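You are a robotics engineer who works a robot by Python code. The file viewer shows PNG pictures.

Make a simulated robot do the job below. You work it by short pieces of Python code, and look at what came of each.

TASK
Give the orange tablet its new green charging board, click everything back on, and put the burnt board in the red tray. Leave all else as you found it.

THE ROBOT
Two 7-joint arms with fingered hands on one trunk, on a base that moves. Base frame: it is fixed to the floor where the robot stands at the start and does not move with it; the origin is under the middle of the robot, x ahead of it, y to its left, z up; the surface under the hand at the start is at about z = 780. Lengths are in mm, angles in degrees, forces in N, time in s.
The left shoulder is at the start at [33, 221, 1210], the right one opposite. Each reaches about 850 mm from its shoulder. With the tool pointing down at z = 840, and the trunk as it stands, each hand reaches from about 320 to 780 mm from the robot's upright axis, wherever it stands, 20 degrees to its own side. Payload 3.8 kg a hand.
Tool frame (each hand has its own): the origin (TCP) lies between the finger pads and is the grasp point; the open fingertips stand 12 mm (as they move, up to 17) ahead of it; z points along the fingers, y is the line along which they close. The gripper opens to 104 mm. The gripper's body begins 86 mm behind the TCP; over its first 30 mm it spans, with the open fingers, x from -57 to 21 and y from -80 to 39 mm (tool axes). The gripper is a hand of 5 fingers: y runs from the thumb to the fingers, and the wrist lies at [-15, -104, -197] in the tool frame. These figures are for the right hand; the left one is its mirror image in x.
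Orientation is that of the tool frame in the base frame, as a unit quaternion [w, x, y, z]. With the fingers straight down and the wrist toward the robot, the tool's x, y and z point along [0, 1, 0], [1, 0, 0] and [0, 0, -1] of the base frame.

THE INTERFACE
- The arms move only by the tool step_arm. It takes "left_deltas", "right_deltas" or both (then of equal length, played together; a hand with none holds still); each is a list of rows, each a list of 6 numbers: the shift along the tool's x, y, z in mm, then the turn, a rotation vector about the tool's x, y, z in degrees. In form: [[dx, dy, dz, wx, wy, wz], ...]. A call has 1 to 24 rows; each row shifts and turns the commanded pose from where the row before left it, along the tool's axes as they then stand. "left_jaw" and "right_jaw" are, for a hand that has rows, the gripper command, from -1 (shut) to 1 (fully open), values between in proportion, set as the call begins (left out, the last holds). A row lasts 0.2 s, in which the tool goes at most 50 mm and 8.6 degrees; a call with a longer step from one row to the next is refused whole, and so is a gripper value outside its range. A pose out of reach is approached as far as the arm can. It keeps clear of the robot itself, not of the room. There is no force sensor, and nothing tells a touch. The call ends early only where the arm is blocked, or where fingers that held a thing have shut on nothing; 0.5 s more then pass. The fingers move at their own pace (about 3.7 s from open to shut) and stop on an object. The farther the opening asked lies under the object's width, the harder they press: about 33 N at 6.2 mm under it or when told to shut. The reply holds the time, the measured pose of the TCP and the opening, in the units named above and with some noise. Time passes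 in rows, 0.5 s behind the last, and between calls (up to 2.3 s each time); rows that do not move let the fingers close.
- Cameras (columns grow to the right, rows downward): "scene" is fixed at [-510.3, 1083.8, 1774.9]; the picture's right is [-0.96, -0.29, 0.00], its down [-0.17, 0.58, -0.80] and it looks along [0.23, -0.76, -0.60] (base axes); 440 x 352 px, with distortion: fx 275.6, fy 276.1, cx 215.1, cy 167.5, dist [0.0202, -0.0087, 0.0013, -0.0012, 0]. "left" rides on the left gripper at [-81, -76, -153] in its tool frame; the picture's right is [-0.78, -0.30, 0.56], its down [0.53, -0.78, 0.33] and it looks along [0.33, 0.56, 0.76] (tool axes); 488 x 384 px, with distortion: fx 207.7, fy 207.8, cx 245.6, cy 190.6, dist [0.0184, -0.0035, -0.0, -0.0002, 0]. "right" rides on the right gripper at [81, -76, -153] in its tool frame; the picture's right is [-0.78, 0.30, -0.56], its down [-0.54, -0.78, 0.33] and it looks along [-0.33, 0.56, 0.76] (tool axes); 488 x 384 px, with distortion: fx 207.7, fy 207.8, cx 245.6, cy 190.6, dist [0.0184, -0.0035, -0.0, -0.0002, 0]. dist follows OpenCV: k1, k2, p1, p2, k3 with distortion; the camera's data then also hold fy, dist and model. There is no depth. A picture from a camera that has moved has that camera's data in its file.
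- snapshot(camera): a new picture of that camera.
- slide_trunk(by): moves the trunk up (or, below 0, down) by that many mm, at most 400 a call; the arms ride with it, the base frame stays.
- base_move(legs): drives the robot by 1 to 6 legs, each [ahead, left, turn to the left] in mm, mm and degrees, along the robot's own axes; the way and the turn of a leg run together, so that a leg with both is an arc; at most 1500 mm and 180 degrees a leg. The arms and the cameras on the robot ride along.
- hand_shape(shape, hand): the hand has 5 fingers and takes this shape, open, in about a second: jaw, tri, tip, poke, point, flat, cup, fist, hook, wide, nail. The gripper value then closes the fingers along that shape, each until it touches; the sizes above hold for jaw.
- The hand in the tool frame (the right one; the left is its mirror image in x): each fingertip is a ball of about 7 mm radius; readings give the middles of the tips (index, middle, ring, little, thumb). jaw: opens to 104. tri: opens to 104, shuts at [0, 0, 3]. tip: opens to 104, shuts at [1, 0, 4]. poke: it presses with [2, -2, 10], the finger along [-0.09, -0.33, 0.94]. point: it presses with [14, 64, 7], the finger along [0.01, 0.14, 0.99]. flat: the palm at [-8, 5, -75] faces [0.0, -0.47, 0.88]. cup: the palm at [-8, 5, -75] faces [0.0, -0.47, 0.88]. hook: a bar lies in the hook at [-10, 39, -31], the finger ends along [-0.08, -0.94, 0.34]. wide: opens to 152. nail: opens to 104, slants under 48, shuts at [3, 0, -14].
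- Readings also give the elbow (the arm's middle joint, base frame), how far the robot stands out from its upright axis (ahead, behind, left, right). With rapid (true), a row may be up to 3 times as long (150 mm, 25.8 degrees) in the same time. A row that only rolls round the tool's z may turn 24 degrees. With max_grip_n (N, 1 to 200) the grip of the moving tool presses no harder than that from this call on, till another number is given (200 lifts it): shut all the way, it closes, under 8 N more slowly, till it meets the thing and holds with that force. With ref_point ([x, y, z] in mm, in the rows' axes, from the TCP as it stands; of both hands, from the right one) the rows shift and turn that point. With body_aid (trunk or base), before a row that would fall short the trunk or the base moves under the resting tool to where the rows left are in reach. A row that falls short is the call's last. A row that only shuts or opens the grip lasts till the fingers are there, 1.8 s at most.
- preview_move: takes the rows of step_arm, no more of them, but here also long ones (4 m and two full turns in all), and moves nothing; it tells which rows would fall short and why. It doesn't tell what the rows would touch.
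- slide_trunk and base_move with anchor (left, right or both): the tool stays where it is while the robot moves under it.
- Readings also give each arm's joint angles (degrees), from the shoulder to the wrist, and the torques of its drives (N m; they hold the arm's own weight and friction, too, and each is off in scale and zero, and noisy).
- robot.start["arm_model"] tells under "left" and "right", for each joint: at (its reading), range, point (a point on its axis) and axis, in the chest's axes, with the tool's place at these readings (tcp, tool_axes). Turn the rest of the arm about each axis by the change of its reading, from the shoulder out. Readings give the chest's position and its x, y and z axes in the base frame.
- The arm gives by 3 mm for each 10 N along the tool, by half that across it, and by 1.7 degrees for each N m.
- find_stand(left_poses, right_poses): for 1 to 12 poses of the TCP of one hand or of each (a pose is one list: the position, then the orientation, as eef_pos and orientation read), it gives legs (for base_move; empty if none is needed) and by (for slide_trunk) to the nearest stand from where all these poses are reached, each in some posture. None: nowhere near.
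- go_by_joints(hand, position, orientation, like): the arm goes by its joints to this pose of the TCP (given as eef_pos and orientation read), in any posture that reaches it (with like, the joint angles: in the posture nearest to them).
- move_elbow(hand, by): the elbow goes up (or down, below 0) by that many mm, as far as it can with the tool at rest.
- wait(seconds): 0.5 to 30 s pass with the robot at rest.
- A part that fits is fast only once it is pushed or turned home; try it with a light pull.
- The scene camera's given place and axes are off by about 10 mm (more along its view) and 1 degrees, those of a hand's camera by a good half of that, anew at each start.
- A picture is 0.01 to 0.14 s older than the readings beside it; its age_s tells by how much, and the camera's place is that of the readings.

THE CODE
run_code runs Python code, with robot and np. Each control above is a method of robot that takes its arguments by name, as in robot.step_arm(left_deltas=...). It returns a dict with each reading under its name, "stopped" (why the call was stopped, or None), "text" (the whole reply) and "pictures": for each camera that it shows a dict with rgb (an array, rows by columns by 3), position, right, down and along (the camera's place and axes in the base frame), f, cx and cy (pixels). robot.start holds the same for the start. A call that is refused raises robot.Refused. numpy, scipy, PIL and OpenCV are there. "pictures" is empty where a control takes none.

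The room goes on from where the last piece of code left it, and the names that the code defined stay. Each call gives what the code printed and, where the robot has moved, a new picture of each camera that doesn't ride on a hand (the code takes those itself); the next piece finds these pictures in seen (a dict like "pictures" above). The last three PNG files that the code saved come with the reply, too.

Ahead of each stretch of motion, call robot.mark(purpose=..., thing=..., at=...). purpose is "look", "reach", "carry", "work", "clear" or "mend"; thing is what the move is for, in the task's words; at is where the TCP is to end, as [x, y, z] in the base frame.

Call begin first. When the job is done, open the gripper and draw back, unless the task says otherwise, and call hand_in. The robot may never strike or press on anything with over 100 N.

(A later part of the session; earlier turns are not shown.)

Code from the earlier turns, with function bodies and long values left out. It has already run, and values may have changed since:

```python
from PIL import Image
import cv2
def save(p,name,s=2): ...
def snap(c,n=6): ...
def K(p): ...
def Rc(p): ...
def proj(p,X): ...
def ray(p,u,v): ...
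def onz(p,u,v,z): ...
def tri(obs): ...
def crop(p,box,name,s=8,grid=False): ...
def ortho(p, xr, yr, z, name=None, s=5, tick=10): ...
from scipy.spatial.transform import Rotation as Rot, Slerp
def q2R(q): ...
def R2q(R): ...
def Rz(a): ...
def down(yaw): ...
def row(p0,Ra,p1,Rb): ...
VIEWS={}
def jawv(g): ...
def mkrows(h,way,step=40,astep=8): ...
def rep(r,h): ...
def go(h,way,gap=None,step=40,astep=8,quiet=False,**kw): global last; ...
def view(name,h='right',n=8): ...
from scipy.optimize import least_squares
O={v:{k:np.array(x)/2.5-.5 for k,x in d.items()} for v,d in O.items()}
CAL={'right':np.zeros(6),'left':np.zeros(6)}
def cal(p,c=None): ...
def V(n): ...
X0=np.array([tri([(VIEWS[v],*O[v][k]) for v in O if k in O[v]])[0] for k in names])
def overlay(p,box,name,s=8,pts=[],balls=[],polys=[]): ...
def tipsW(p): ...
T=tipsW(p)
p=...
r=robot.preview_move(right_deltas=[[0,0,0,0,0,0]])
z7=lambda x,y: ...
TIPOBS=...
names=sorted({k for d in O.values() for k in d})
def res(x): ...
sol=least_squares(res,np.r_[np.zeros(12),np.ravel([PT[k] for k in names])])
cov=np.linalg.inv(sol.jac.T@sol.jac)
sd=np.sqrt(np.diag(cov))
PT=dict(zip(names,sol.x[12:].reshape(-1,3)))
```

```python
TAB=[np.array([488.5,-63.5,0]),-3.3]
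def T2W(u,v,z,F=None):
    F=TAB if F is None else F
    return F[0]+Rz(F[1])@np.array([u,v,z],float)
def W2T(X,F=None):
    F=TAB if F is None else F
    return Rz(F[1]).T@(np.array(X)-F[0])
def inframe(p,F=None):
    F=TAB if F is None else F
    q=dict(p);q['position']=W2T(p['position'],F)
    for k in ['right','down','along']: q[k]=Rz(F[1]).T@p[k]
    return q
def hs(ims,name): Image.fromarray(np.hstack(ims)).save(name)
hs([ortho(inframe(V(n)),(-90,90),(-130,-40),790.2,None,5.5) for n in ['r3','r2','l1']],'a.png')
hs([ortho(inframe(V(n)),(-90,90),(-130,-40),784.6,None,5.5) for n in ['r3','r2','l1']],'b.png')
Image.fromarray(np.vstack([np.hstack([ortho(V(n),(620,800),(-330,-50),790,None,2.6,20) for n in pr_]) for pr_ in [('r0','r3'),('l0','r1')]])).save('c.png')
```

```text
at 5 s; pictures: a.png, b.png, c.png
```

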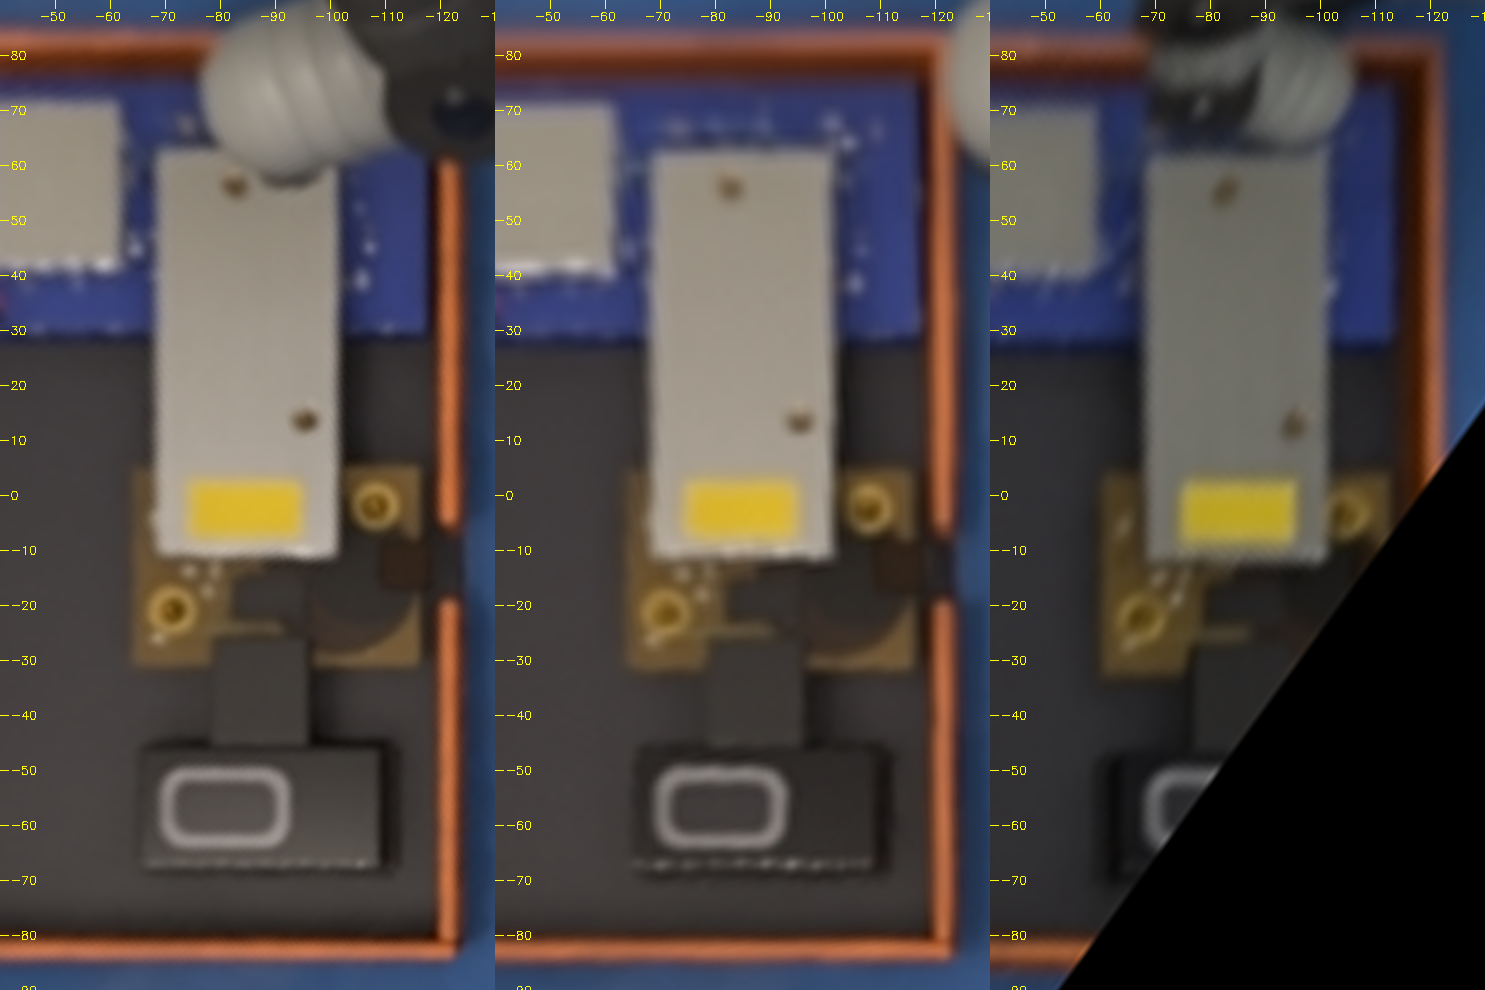

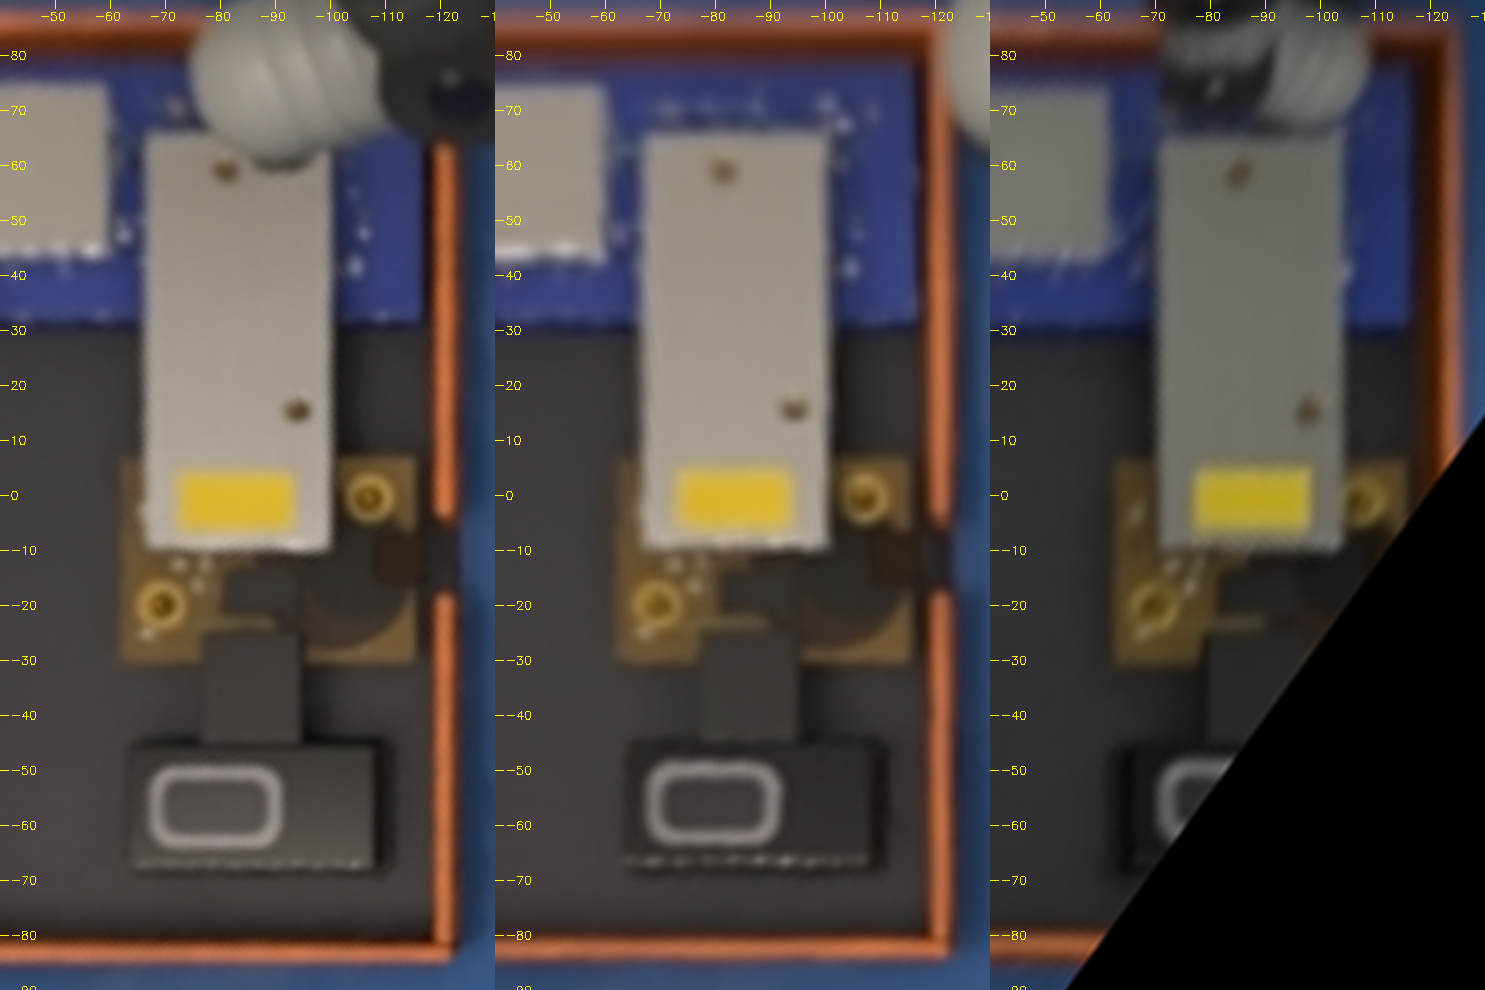

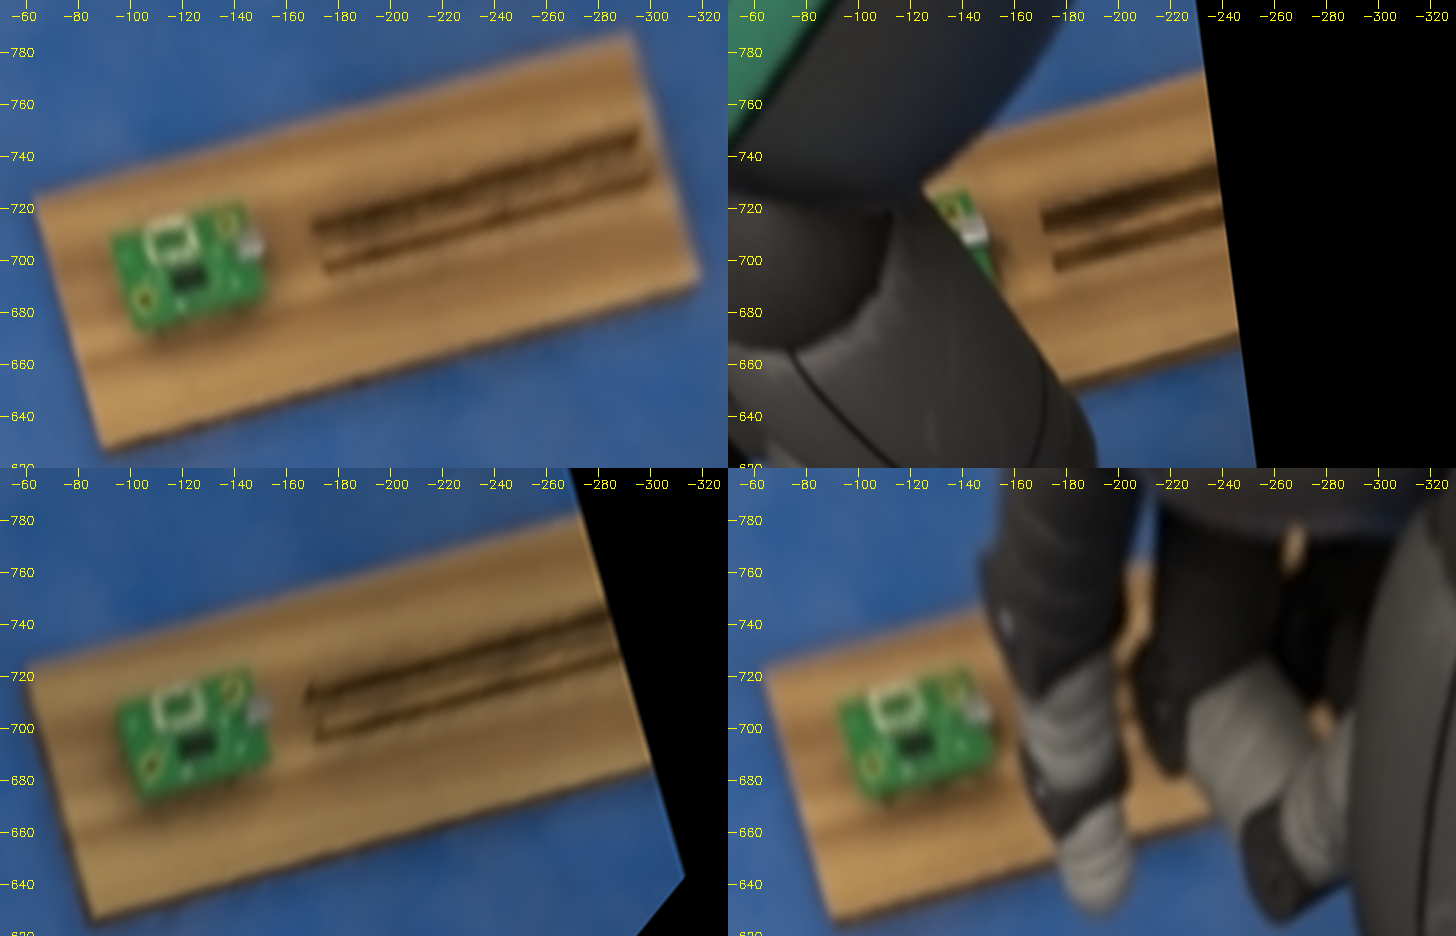

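```python
print('card foot',tri([(V('l0'),805/2.5-.5,640/2.5-.5),(V('r3'),537/2.5-.5,195/2.5-.5),(V('r2'),382/2.5-.5,160/2.5-.5),(V('r1'),85/2.5-.5,157/2.5-.5)]))
way=[([425,40,940],down(-30)),([462,-12,825],down(-70))]
rows,_=mkrows('left',way+[([462,-12,790],None)])
pv=robot.preview_move(left_deltas=rows);print(pv['text'])
if 'every row is in reach' in pv['text']:
    robot.mark(purpose='reach',thing='orange tablet (to hold it down)',at=[462,-12,793])
    last=robot.hand_shape(shape='poke',hand='left')
    go('left',way[:1]); save(view('l2','left'),'a.png',2.5)
    go('left',way[1:]); save(view('l3','left'),'b.png',2.5)
    print(last['text']); save(view('r4'),'c.png',2.5)
```

```text
card foot (array([410.96, 118.4 , 783.95]), [1.04, 0.19, 0.7, 0.47])
every row is in reach
left fingertips at the last pose, as now bent (base frame): [[477.0, -68.0, 788.0], [493.0, -63.0, 787.0], [509.0, -59.0, 791.0], [522.0, -51.0, 810.0], [442.0, 44.0, 789.0]]
left t 7.9 pos [424.9, 40.4, 938.1] err [-0.1  0.4 -1.9] rot [0.1 0.1 0.1] gap 0.0 tq [9.31, -0.57, 2.01, 6.95, -0.04, 0.83, -0.05] 
left t 9.5 pos [462.2, -10.7, 826.1] err [0.2 1.3 1.1] rot [-0.1 -0.   0. ] gap 0.0 tq [13.17, -2.23, 2.65, 7.25, 0.46, 0.6, 0.0] 
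time: 9.5
left_eef_pos: [462.2, -10.7, 826.1]
left_orientation: [0.001, 0.985, 0.174, 0.0]
left_finger_gap: 0.0
left_shape: poke
left_fingertips: [[-3.3, -0.7, 3.5], [8.5, -3.5, -46.9], [25.7, -6.6, -54.8], [36.7, -8.8, -62.6], [-5.1, -3.4, -41.1]]
left_joint angles: [28.5, 13.2, -34.2, 94.0, 45.2, -75.2, -33.9]
left_joint torques: [13.17, -2.23, 2.65, 7.25, 0.46, 0.6, 0.0]
left_elbow: [173.6, 268.7, 959.2]
right_eef_pos: [503.8, -148.9, 866.6]
right_orientation: [0.002, 0.027, 1.0, 0.0]
right_finger_gap: 47.0
right_shape: nail
right_fingertips: [[0.0, 29.4, -14.3], [-8.5, -4.1, -46.4], [-25.2, -7.9, -55.2], [-35.4, -9.2, -61.9], [1.4, -31.2, -13.8]]
right_joint angles: [44.1, 35.5, -38.2, 83.1, 81.3, -80.2, -61.7]
right_joint torques: [13.86, 2.6, 8.03, 3.83, 0.75, 0.35, -0.01]
right_elbow: [206.7, -376.6, 1035.6]
left joints allow a turn about the tool's z of: [140.0, -90.0]
trunk travel left (down, up): [-285.0, 172.0]
robot x, y, heading: [-2.5, -3.6, -0.1]
stands out: [568.0, 316.0, 343.0, 455.0]
chest position: [-7.6, -0.5, 1212.5]
chest axes: [[0.9969, 0.0, -0.0788], [0.0, 1.0, -0.0001], [0.0788, 0.0001, 0.9969]]
at 10 s; pictures: scene, a.png, b.png, c.png
```

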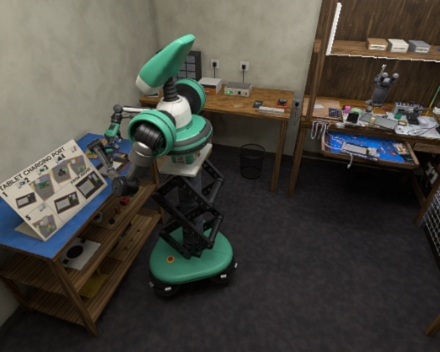

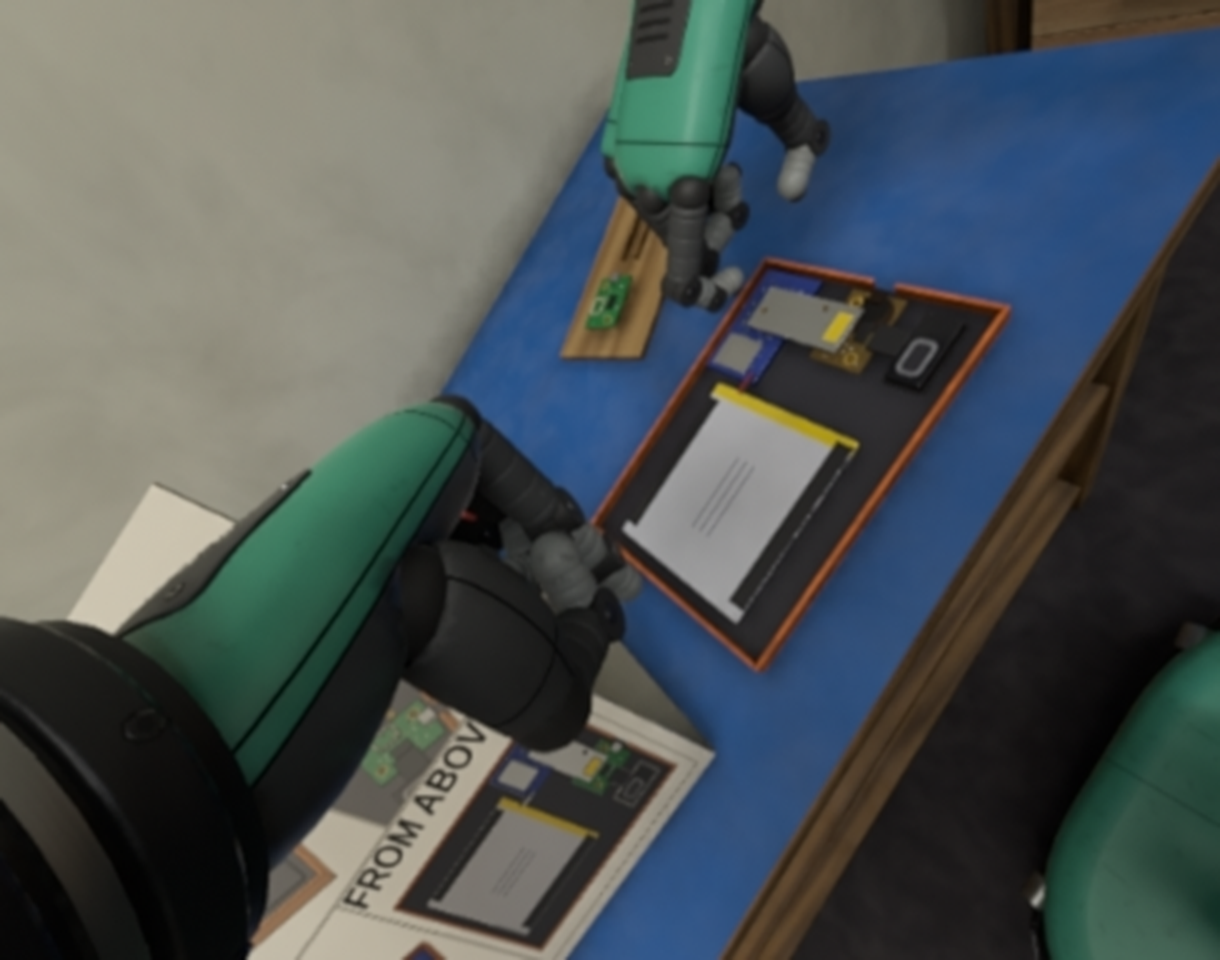

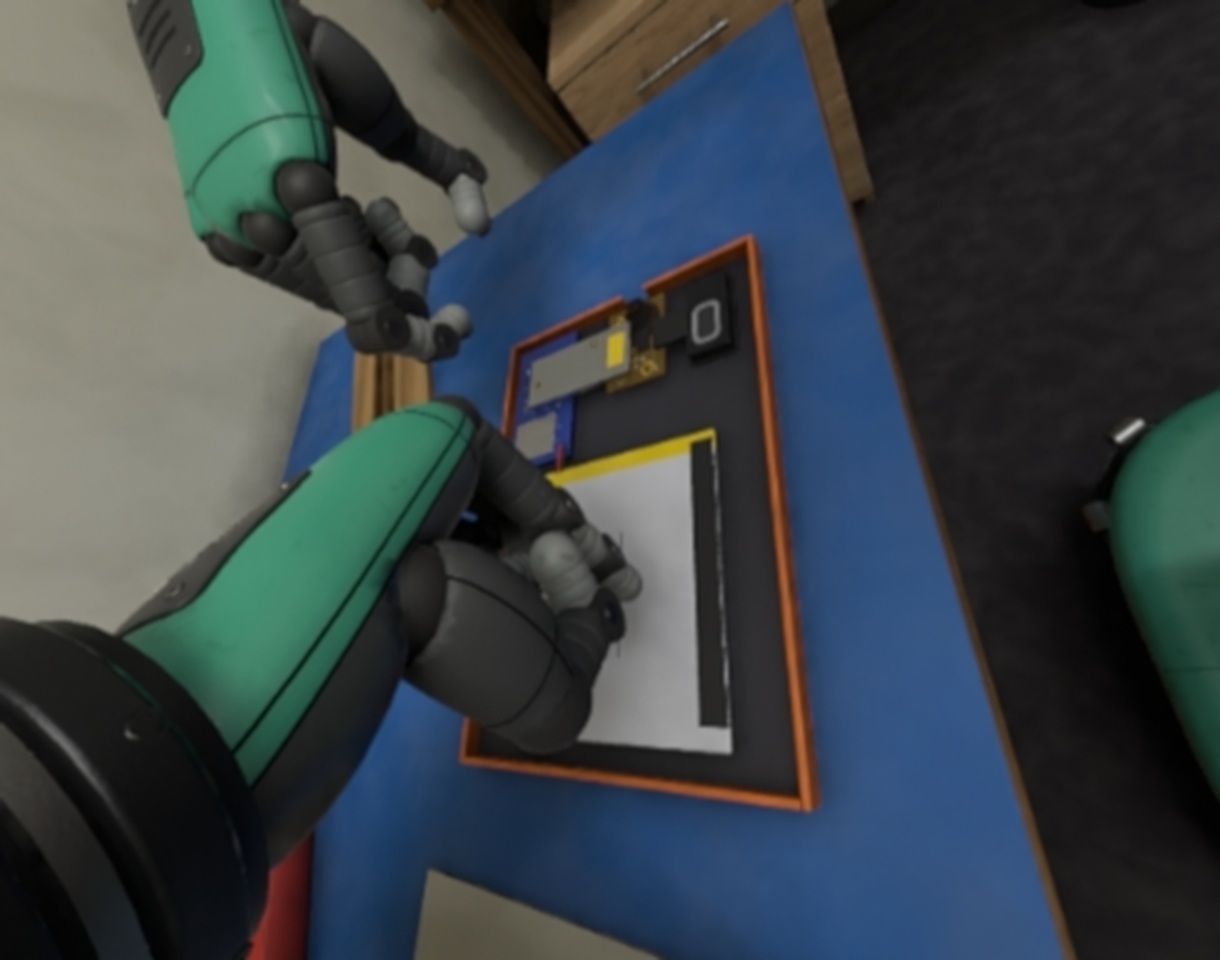

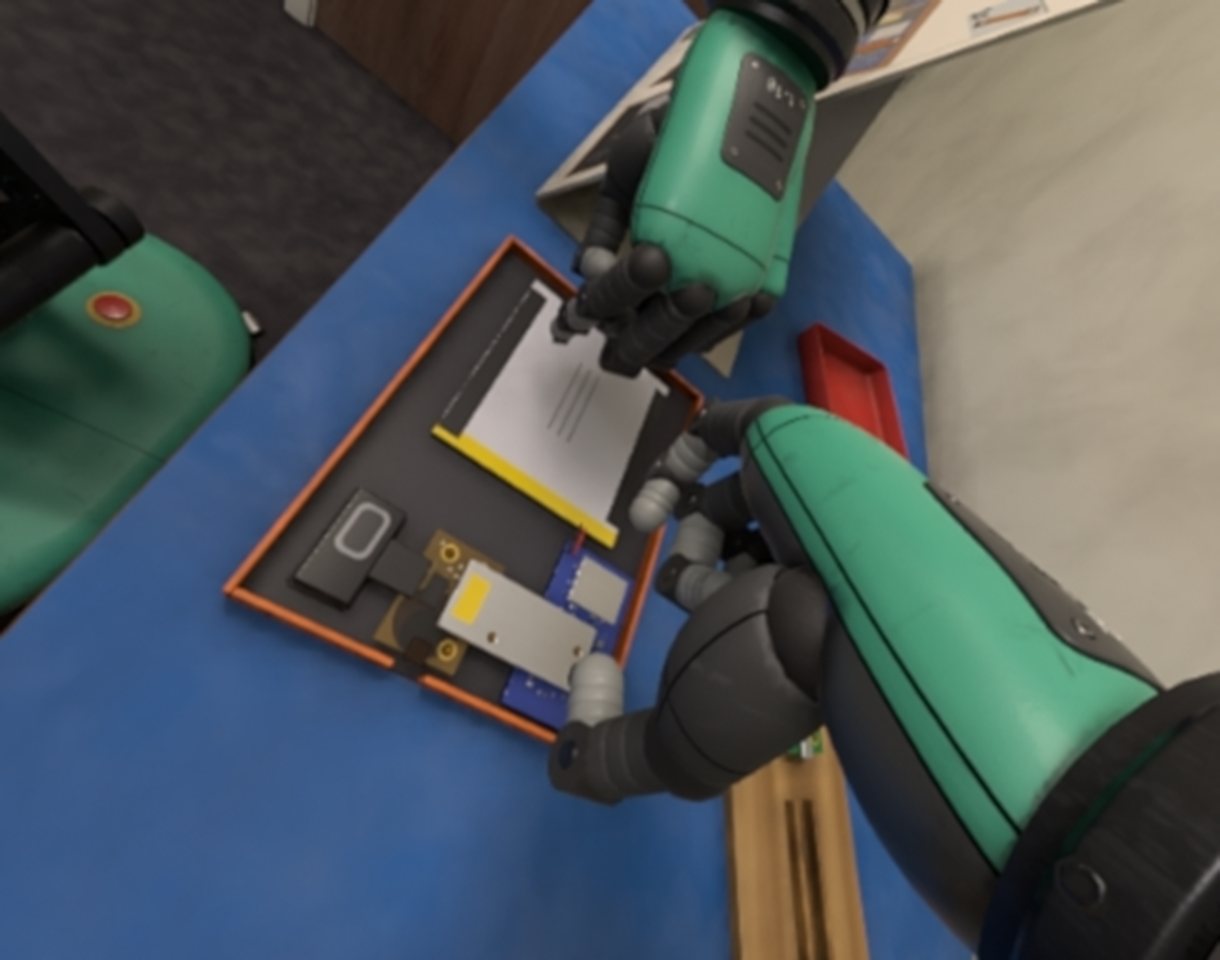

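```python
def gray(a): return cv2.cvtColor(a,cv2.COLOR_RGB2GRAY).astype(np.float32)
def patch(p,X,r,s=3):
    return ortho(p,(X[0]-r,X[0]+r+1e-6),(X[1]-r,X[1]+r+1e-6),X[2],None,s,0)
def match(pref,p,X,r=7,m=4,s=3,Xp=None):
    Xp=X if Xp is None else Xp
    a=patch(pref,X,r,s).astype(np.float32); b=patch(p,Xp,r+m,s).astype(np.float32)
    c=cv2.matchTemplate(b,a,cv2.TM_CCOEFF_NORMED); _,mx,_,(j,i)=cv2.minMaxLoc(c)
    if not(0<i<c.shape[0]-1 and 0<j<c.shape[1]-1): return None,0
    g=np.array([c[i+1,j]-c[i-1,j],c[i,j+1]-c[i,j-1]])/2
    hxy=(c[i+1,j+1]+c[i-1,j-1]-c[i+1,j-1]-c[i-1,j+1])/4
    Hh=np.array([[c[i+1,j]+c[i-1,j]-2*mx,hxy],[hxy,c[i,j+1]+c[i,j-1]-2*mx]])
    d=np.clip(-np.linalg.solve(Hh-1e-9*np.eye(2),g),-1,1)
    Y=np.array(Xp,float)+[-(i+d[0]-m*s)/s,-(j+d[1]-m*s)/s,0]
    return proj(p,Y)[0],mx
ortho(inframe(V('r2')),(-90,90),(-130,130),786.1,'c.png',5)
p=V('l3');T=tipsW(V('r4'));overlay(p,(120,45,215,155),'a.png',10,balls=[(T[0],7),(T[4],7)])
overlay(p,(190,85,320,200),'b.png',10,pts=list(PT.values()))
```

```text
at 10 s; pictures: c.png, a.png, b.png
```

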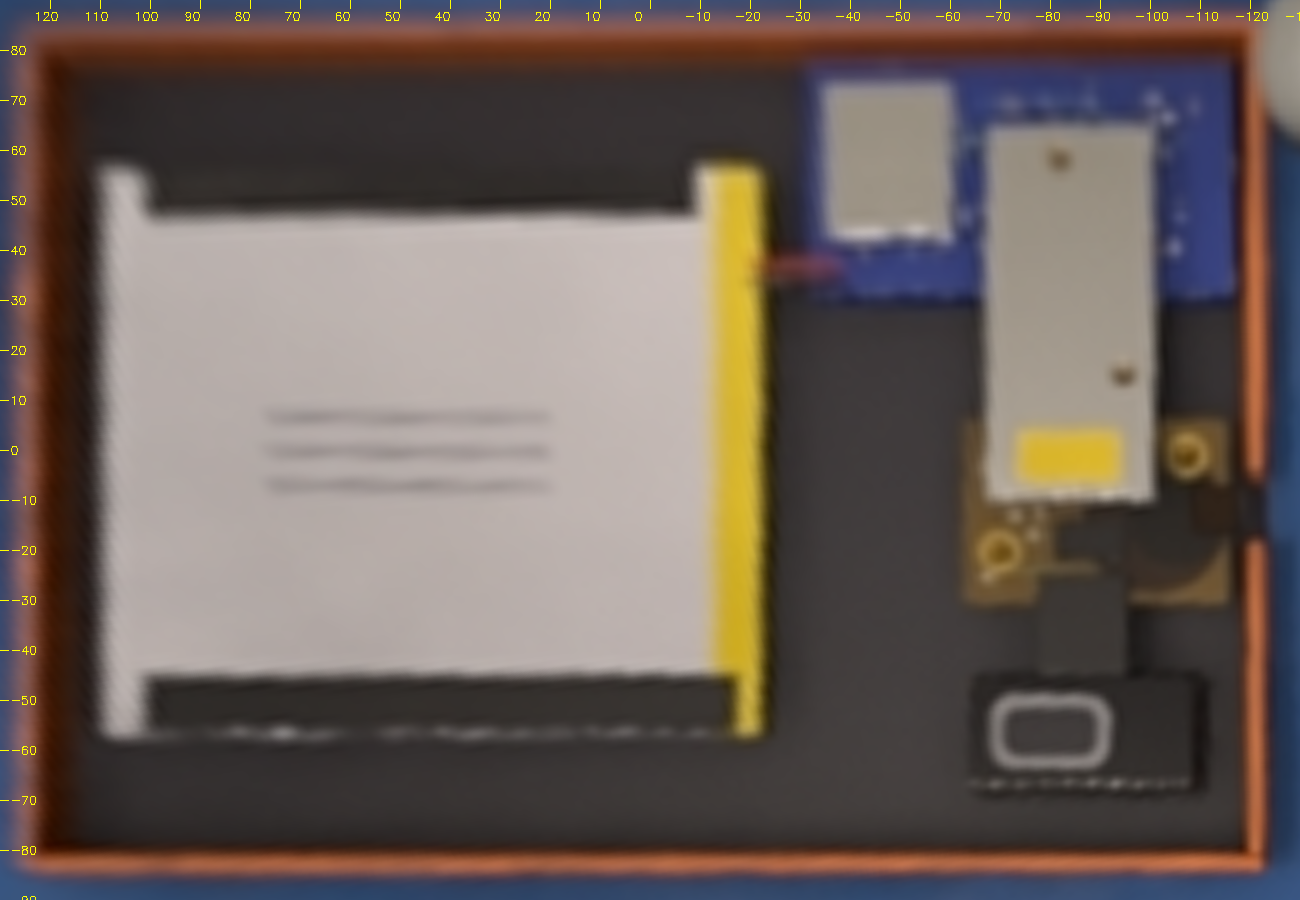

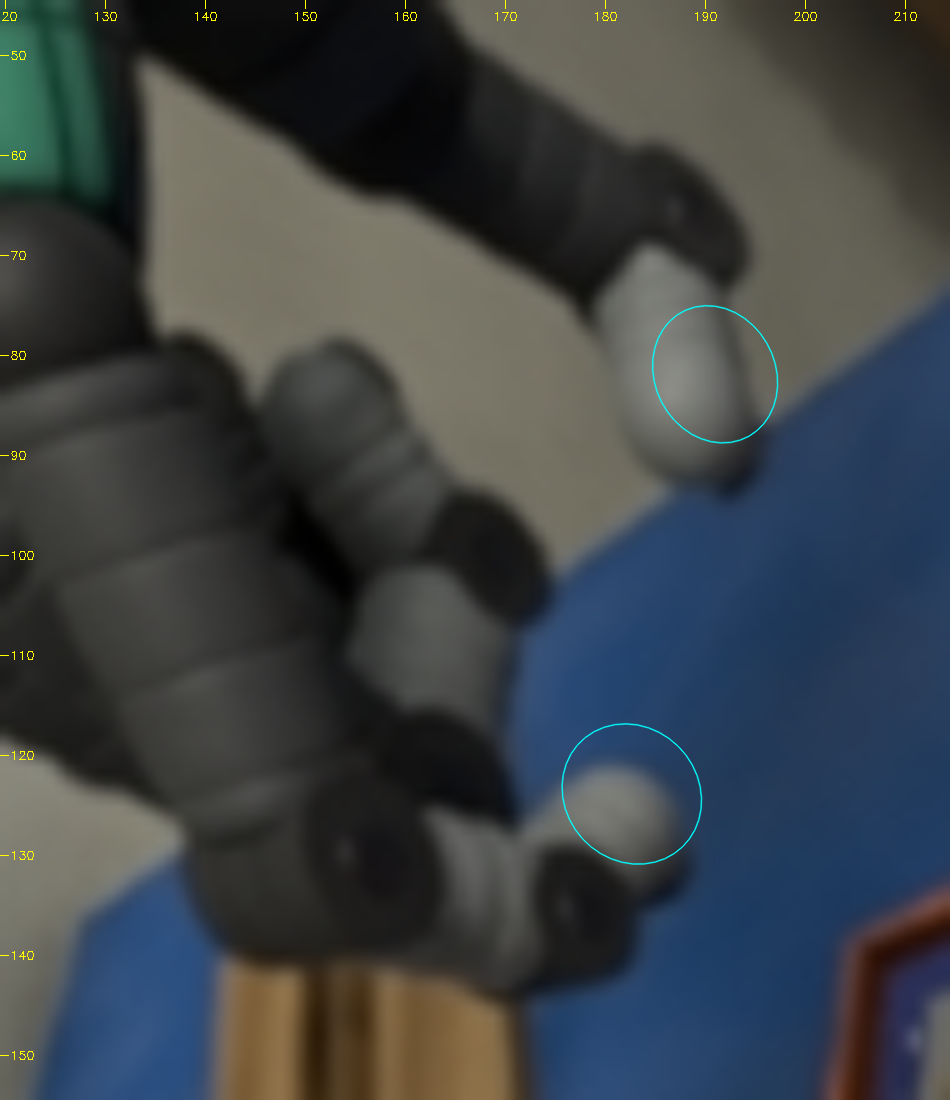

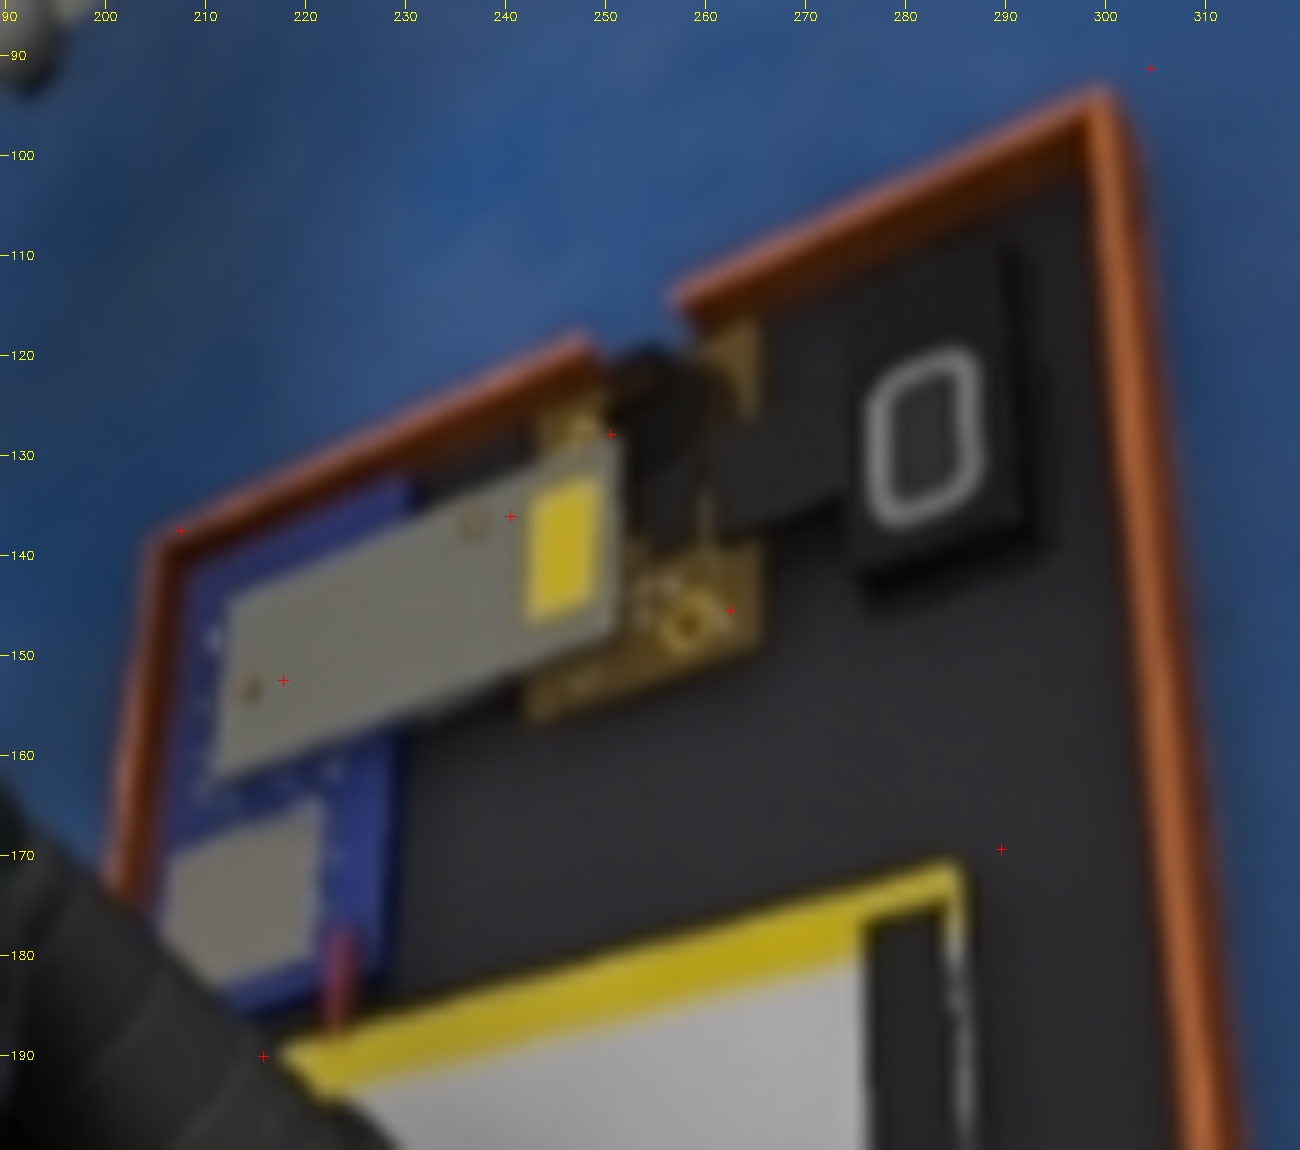

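```python
z10=lambda x,y:np.array([190+x/10-.5,85+y/10-.5])
O['l3']=dict(fr=z10(150,540),nr=z10(1110,82),h1=z10(250,689),h2=z10(473,526),g1=z10(688,622),yn=z10(960,860))
O['l3'].update({k:np.array(x)/2.5-.5 for k,x in dict(nl=(811,811),fl=(459,764),cb=(428,868)).items()})
O['l2']={k:np.array(x)/2.5-.5 for k,x in dict(fr=(763,257),nr=(1010,305),nl=(759,671),h1=(765,310),h2=(825,310),g1=(848,357),g2=(883,300),yf=(720,381),yn=(860,443),sn=(641,357),sf=(560,356)).items()}
def BA(O,PT,eq,sig={},rect=True,tips=TIPOBS,vs=(.15,.03)):
    names=sorted({k for d in O.values() for k in d}); vn=list(O)
    nX=len(names)*3
    def res(x):
        cs={'right':x[:6],'left':x[6:12]};X=dict(zip(names,x[12:12+nX].reshape(-1,3)));D=x[12+nX:].reshape(-1,6);r=[]
        for v,d in zip(vn,D):
            q=cal(VIEWS[v],cs[VIEWS[v]['hand']]+d); ks=list(O[v])
            r+=list(((proj(q,[X[k] for k in ks])-[O[v][k] for k in ks])/np.array([sig.get(k,.4) for k in ks])[:,None]).ravel())
        for v,i,uv,w in tips:
            q=cal(VIEWS[v],cs[VIEWS[v]['hand']]); r+=list((proj(q,tipsW(VIEWS[w])[i])[0]-uv)/2)
        for a,b in eq: r.append((X[a][2]-X[b][2])/.3)
        if rect:
            r+=list((X['fr']+X['nl']-X['fl']-X['nr'])[:2]/.7)
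            r.append((np.linalg.norm(X['fr']-X['nl'])-np.linalg.norm(X['fl']-X['nr']))/.7)
        for c in cs.values(): r+=list(c[:3]/5)+list(c[3:]/.7)
        r+=list((D[:,:3]/vs[0]).ravel())+list((D[:,3:]/vs[1]).ravel())
        return np.array(r)
    sol=least_squares(res,np.r_[CAL['right'],CAL['left'],np.ravel([PT[k] for k in names]),np.zeros(6*len(vn))])
    sd=np.sqrt(np.diag(np.linalg.inv(sol.jac.T@sol.jac)))
    print(sol.x[:12],'\n',sd[:12],np.std(sol.fun))
    return sol,dict(zip(names,sol.x[12:12+nX].reshape(-1,3))),dict(zip(vn,sol.x[12+nX:].reshape(-1,6)))
EQ=[('fr','fl'),('fl','nl'),('nl','nr'),('nr','fr'),('h1','h2'),('g1','g2'),('yf','yn'),('sn','sf')]
TIPOBS+=[('l3',0,(181,127.7),'r4'),('l3',4,(188.3,86.5),'r4')]
sol,PT,D=BA(O,PT,EQ); CAL['right']=sol.x[:6];CAL['left']=sol.x[6:12]
for k in PT: print(k,np.round(PT[k],1))
```

```text
[ 3.84 -7.99  2.05  0.44 -0.47  0.04  1.72 -3.7  -6.88 -0.78  0.64 -1.25] 
 [0.74 1.03 0.96 0.19 0.11 0.12 0.9  0.95 0.88 0.17 0.12 0.11] 1.7333481808452986
cb [603.8  93.7 785.7]
fl [579.6  49.3 792.8]
fr [ 563.9 -192.   792.9]
g1 [ 464.7 -133.1  789.1]
g2 [ 479.5 -172.4  789.2]
h1 [ 538.2 -150.7  793.9]
h2 [ 495.6 -160.3  793.9]
nl [415.   59.9 792.9]
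nr [ 398.9 -181.2  792.9]
sf [726.3 -66.1 787.9]
sn [630.3 -91.5 787.8]
yf [543.1 -91.4 790.3]
yn [431.8 -84.3 790.2]
at 10 s; pictures: none, as the robot has not moved
```

```python
sol,PT,D=BA(O,PT,EQ,vs=(1.2,.12)); CAL['right']=sol.x[:6];CAL['left']=sol.x[6:12]
for k in PT: print(k,np.round(PT[k],1))
for v in D: print(v,D[v])
def V(n): return cal(VIEWS[n],CAL[VIEWS[n]['hand']]+D.get(n,0))
def settab():
    c=(PT['fr']+PT['fl']+PT['nr']+PT['nl'])/4; d=PT['fl']+PT['nl']-PT['fr']-PT['nr']; e=PT['fl']+PT['fr']-PT['nl']-PT['nr']
    TAB[0]=np.array([c[0],c[1],0]);TAB[1]=np.degrees(np.arctan2(e[1]-d[0],e[0]+d[1]));print(TAB)
settab()
for v in ['r0','r1','r2','r3','r4','l0','l2','l3']:
    p=VIEWS[v];q=V(v); print(v,'given-tcp',p['R'].T@(p['position']-p['tcp']),'fit-tcp',p['R'].T@(q['position']-p['tcp']),'fit-cmd',p['cmd'][1].T@(q['position']-p['cmd'][0]),'fit-given',p['R'].T@(q['position']-p['position']))
```

```text
[ 3.97 -7.49  3.06  0.24 -0.42  0.18  1.94 -3.81 -6.64 -0.66  0.77 -1.08] 
 [0.9  1.22 1.41 0.26 0.18 0.24 1.39 1.32 1.44 0.24 0.19 0.22] 1.7010958650433483
cb [603.3  94.5 785.7]
fl [579.3  50.  792.7]
fr [ 564.5 -191.1  792.7]
g1 [ 465.2 -132.7  789. ]
g2 [ 480.2 -171.9  789. ]
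h1 [ 538.6 -150.   793.8]
h2 [ 496.2 -159.7  793.8]
nl [414.8  60.  792.6]
nr [ 399.7 -181.   792.7]
sf [726.3 -64.6 787.9]
sn [630.5 -90.4 787.8]
yf [543.4 -90.7 790. ]
yn [432.1 -84.1 789.9]
r0 [-0.48 -0.37  0.18 -0.01  0.07  0.02]
r1 [ 0.11 -0.68  0.04  0.04 -0.02 -0.01]
r2 [ 0.17  0.21  0.27  0.03 -0.02 -0.05]
r3 [ 0.03  0.41 -0.39 -0.05 -0.03  0.04]
l0 [ 0.22  0.08 -1.19 -0.04  0.01 -0.09]
l3 [ 0.41 -0.14 -0.03 -0.02 -0.03 -0.02]
l2 [ 0.08  0.29  0.57  0.05 -0.    0.08]
[array([489.58, -65.55,   0.  ]), np.float64(-3.51658015448949)]
r0 given-tcp [  81.92  -78.02 -154.37] fit-tcp [  82.34  -69.07 -156.47] fit-cmd [  82.34  -69.07 -156.47] fit-given [ 0.42  8.94 -2.1 ]
r1 given-tcp [  81.87  -79.17 -152.2 ] fit-tcp [  82.06  -69.9  -154.83] fit-cmd [  83.59  -68.37 -156.21] fit-given [ 0.19  9.28 -2.63]
r2 given-tcp [  82.33  -75.98 -153.09] fit-tcp [  81.91  -67.24 -155.29] fit-cmd [  83.94  -68.47 -156.22] fit-given [-0.42  8.74 -2.19]
r3 given-tcp [  81.56  -75.84 -152.01] fit-tcp [  81.36  -67.67 -154.54] fit-cmd [  82.69  -68.87 -155.64] fit-given [-0.2   8.18 -2.53]
r4 given-tcp [  81.31  -76.01 -152.03] fit-tcp [  81.22  -67.31 -154.39] fit-cmd [  83.09  -68.16 -155.66] fit-given [-0.09  8.7  -2.36]
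l0 given-tcp [ -81.3  -75.2 -152.5] fit-tcp [ -87.59  -77.29 -158.49] fit-cmd [ -87.59  -77.29 -158.49] fit-given [-6.29 -2.09 -5.99]
l2 given-tcp [ -80.65  -76.19 -153.05] fit-tcp [ -86.13  -77.42 -157.73] fit-cmd [ -86.12  -77.28 -155.88] fit-given [-5.48 -1.23 -4.68]
l3 given-tcp [ -79.88  -76.18 -151.62] fit-tcp [ -86.05  -77.51 -156.71] fit-cmd [ -85.41  -78.92 -157.69] fit-given [-6.17 -1.33 -5.09]
at 10 s; pictures: none, as the robot has not moved
```

```python
for v in O:
    print(v,{k:tuple(np.round(proj(V(v),PT[k])[0]-O[v][k],1).tolist()) for k in O[v]})
for v,i,uv,w in TIPOBS: print(v,i,proj(V(v),tipsW(VIEWS[w])[i])[0]-uv)
```

```text
r0 {'fr': (0.3, -0.3), 'fl': (-0.5, -0.9), 'nr': (-0.0, -0.4), 'h1': (0.2, 0.2), 'h2': (-0.3, -0.1), 'g1': (0.0, -0.3), 'g2': (0.1, 1.1), 'yf': (0.2, 0.2), 'yn': (0.2, -0.3), 'cb': (0.1, 0.5), 'sn': (-0.1, 0.2), 'sf': (-0.3, 0.4)}
r1 {'fr': (0.4, -0.4), 'fl': (-0.1, 0.3), 'nr': (-0.0, -0.3), 'nl': (-0.2, 0.1), 'h1': (0.2, -0.2), 'h2': (1.0, 1.0), 'g1': (0.5, -0.3), 'g2': (-1.4, -0.2), 'yf': (0.2, 0.1), 'yn': (-0.4, -0.3), 'cb': (-0.0, 0.1), 'sn': (-0.0, -0.4), 'sf': (0.0, 0.4)}
r2 {'fl': (0.1, 0.5), 'nr': (0.5, -0.0), 'nl': (-0.1, -0.1), 'h1': (0.4, 0.1), 'h2': (0.0, -0.4), 'g1': (0.3, -0.2), 'g2': (-1.5, 0.6), 'yf': (0.4, -0.1), 'yn': (-0.0, -0.2), 'cb': (-0.1, -0.1)}
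r3 {'nr': (0.3, 0.2), 'nl': (-0.2, -0.1), 'h1': (0.0, -0.2), 'h2': (0.4, -0.3), 'g1': (0.5, 0.0), 'g2': (-1.4, 0.4), 'yf': (0.1, 0.0), 'yn': (0.2, 0.1), 'cb': (0.1, -0.2)}
l0 {'fl': (0.1, -0.4), 'nl': (-0.0, -0.7), 'cb': (-0.2, -0.2), 'sn': (-0.2, -0.1), 'sf': (-0.9, -0.2), 'fr': (-0.3, 0.4), 'h1': (-0.2, 0.2), 'h2': (-0.5, 0.3), 'g1': (-0.2, -0.2), 'g2': (1.8, 0.3), 'yf': (0.0, 0.4), 'yn': (0.1, -0.1)}
l3 {'fr': (-0.2, -0.1), 'nr': (-0.1, 0.0), 'h1': (0.1, -0.0), 'h2': (0.3, 0.1), 'g1': (0.1, -0.3), 'yn': (-0.3, 0.2), 'nl': (0.1, 0.1), 'fl': (0.3, -0.4), 'cb': (-0.2, 0.2)}
l2 {'fr': (1.4, -0.1), 'nr': (1.6, 0.3), 'nl': (-0.0, 0.1), 'h1': (0.6, -0.1), 'h2': (1.1, -0.7), 'g1': (1.8, 0.6), 'g2': (-8.3, 0.1), 'yf': (0.3, 0.4), 'yn': (0.9, -0.2), 'sn': (0.2, -0.4), 'sf': (0.4, -0.2)}
r3 0 [0.67 0.76]
r3 4 [-1.58  1.19]
r1 0 [ 0.1  -0.41]
r1 4 [ 1.2  -1.29]
l1 0 [-1.88  0.71]
l3 0 [-1.14 -0.12]
l3 4 [ 0.11 -1.44]
at 10 s; pictures: none, as the robot has not moved
```

```python
del O['l2']['g2']
sol,PT,D=BA(O,PT,EQ); CAL['right']=sol.x[:6];CAL['left']=sol.x[6:12];settab()
zp,zb,zy=PT['h1'][2],PT['g1'][2],PT['yf'][2]
FE={'lab':(T2W(-2.5,-84.5,zp),11),'oval':(T2W(-57,-81,zp-.7),12),'ag1':(PT['g1'],6),'ag2':(PT['g2'],5),'t1':(T2W(-47,100,zy),7),'t2':(T2W(-46,-14,zy),6.),'t3':(T2W(47,100,zy),7),'t4':(T2W(47,-10,zy),7),'ln1':(T2W(0,24,zy),12),'ln2':(T2W(0,74,zy),12),'can':(T2W(57,-47,zy),19)}
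O2={v:dict(d) for v,d in O.items()};O2['r4']={};sig={}
for k,(X,r) in FE.items():
    PT[k]=X;sig[k]=.15;out=[]
    for v in O2:
        u=proj(V(v),X)[0]
        if not(12<u[0]<476 and 12<u[1]<372): continue
        uv,mx=match(V('r2'),V(v),X,r,3)
        if mx>.88: O2[v][k]=uv;out.append((v,round(mx,2)))
    print(k,out)
EQ2=EQ+[('t1','t2'),('t2','t3'),('t3','t4'),('ln1','ln2'),('ag1','ag2')]
sol,PT,D=BA(O2,PT,EQ2,sig); CAL['right']=sol.x[:6];CAL['left']=sol.x[6:12];settab()
for k in PT: print(k,np.round(PT[k],1),np.round(W2T(PT[k]),1))
for v in O2: print(v,D[v],{k:tuple(np.round(proj(V(v),PT[k])[0]-O2[v][k],1).tolist()) for k in O2[v] if np.abs(proj(V(v),PT[k])[0]-O2[v][k]).max()>2*sig.get(k,.4)})
for v,i,uv,w in TIPOBS: print(v,i,proj(V(v),tipsW(VIEWS[w])[i])[0]-uv)
```

```text
[ 4.12 -8.77  2.    0.5  -0.39  0.16  2.83 -3.51 -7.12 -0.82  0.73 -1.33] 
 [0.74 1.04 0.96 0.19 0.12 0.12 0.9  0.95 0.88 0.17 0.12 0.11] 0.743533573655179
[array([488.84, -65.91,   0.  ]), np.float64(-3.722831258509349)]
lab [('r0', 0.99), ('r1', 0.99), ('r2', 1.0), ('r3', 0.98), ('l0', 0.91), ('l2', 0.89), ('r4', 0.98)]
oval [('r0', 0.97), ('r1', 0.98), ('r2', 1.0), ('r3', 0.96), ('l3', 0.92), ('l2', 0.92), ('r4', 0.95)]
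ag1 [('r0', 0.96), ('r1', 0.96), ('r2', 1.0), ('r3', 0.95), ('l2', 0.9), ('r4', 0.93)]
ag2 [('r0', 0.93), ('r1', 0.94), ('r2', 1.0), ('r3', 0.96), ('r4', 0.94)]
t1 [('r1', 1.0), ('r2', 1.0), ('r3', 1.0), ('l0', 0.99), ('l3', 0.97), ('l2', 0.99), ('r4', 1.0)]
t2 [('r0', 1.0), ('r1', 1.0), ('r2', 1.0), ('r3', 1.0), ('l0', 1.0), ('l3', 1.0), ('l2', 1.0), ('r4', 1.0)]
t3 [('r0', 0.98), ('r1', 0.99), ('r2', 1.0), ('r3', 0.99), ('l0', 0.99), ('l2', 0.99), ('r4', 0.99)]
t4 [('r0', 1.0), ('r1', 1.0), ('r2', 1.0), ('r3', 1.0), ('l0', 0.99), ('l2', 0.99), ('r4', 0.99)]
ln1 [('r0', 0.97), ('r1', 0.97), ('r2', 1.0), ('r3', 0.96), ('l0', 0.97), ('l2', 0.96)]
ln2 [('r1', 0.98), ('r2', 1.0), ('r3', 0.97), ('l0', 0.95)]
can [('r0', 0.99), ('r1', 0.99), ('r2', 1.0), ('r3', 0.99), ('l0', 0.97), ('l2', 0.96), ('r4', 0.99)]
[ 3.1  -7.73  1.3   0.4  -0.64 -0.    2.64 -3.55 -7.95 -0.87  0.75 -1.38] 
 [0.62 0.69 0.82 0.13 0.07 0.09 0.73 0.76 0.82 0.14 0.09 0.08] 0.6822696122025287
[array([489.11, -66.11,   0.  ]), np.float64(-3.836955011015423)]
ag1 [ 464.2 -133.2  789.5] [-20.4 -68.7 789.5]
ag2 [ 480.8 -171.9  789.6] [  -1.2 -106.1  789.6]
can [ 543.  -116.9  790.4] [ 57.2 -47.1 790.4]
cb [604.1  93.6 786.2] [104.1 167.1 786.2]
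fl [579.8  49.2 793.1] [ 82.7 121.1 793.1]
fr [ 563.5 -192.4  793.1] [  82.7 -121.   793.1]
g1 [ 464.4 -133.3  789.2] [-20.2 -68.7 789.2]
g2 [ 481.  -171.9  789.2] [  -1.  -106.1  789.2]
h1 [ 537.8 -151.   794.4] [ 54.2 -81.4 794.4]
h2 [ 495.2 -160.5  794.4] [ 12.4 -93.7 794.4]
lab [ 480.7 -150.4  794.3] [ -2.8 -84.7 794.3]
ln1 [491.2 -42.2 790.3] [  0.5  24.  790.3]
ln2 [494.4   8.1 790.5] [  0.3  74.4 790.5]
nl [414.7  60.1 793. ] [-82.6 120.9 793. ]
nr [ 398.4 -181.3  793.1] [ -82.8 -121.   793.1]
oval [ 426.7 -143.1  793.1] [-57.1 -81.  793.1]
sf [725.9 -66.6 788.8] [236.2  15.3 788.8]
sn [629.7 -91.9 788.8] [142.  -16.3 788.8]
t1 [449.3  37.3 790.7] [-46.7 100.5 790.7]
t2 [442.2 -77.1 790.7] [-46.  -14.1 790.7]
t3 [543.4  31.1 790.7] [ 47.7 100.6 790.7]
t4 [535.6 -79.5 790.7] [ 47.2 -10.2 790.7]
yf [542.9 -91.7 790.5] [ 55.4 -21.9 790.5]
yn [431.5 -84.5 790.4] [-56.3 -22.2 790.4]
r0 [-0.13  0.03  0.    0.01  0.04  0.02] {'fl': (-0.7, -1.0)}
r1 [ 0.07 -0.11  0.04 -0.01 -0.02 -0.01] {'h2': (0.9, 1.1), 'g2': (-0.6, -1.0)}
r2 [ 0.08 -0.    0.04  0.01 -0.03 -0.02] {}
r3 [-0.01 -0.05 -0.03 -0.02  0.01  0.01] {}
l0 [-0.07 -0.05 -0.01 -0.01  0.02  0.02] {'sf': (-0.8, -0.4)}
l3 [ 0.01 -0.13  0.04 -0.03 -0.01 -0.  ] {}
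l2 [ 0.09  0.16 -0.06  0.04 -0.02 -0.02] {'g1': (0.8, 0.8)}
r4 [-0.02  0.16 -0.07  0.02  0.    0.01] {}
r3 0 [0.93 0.65]
r3 4 [-0.66  0.61]
r1 0 [ 0.14 -1.23]
r1 4 [ 2.09 -3.14]
l1 0 [-4.41  1.09]
l3 0 [-1.25  1.23]
l3 4 [-0.23  0.21]
at 10 s; pictures: none, as the robot has not moved
```

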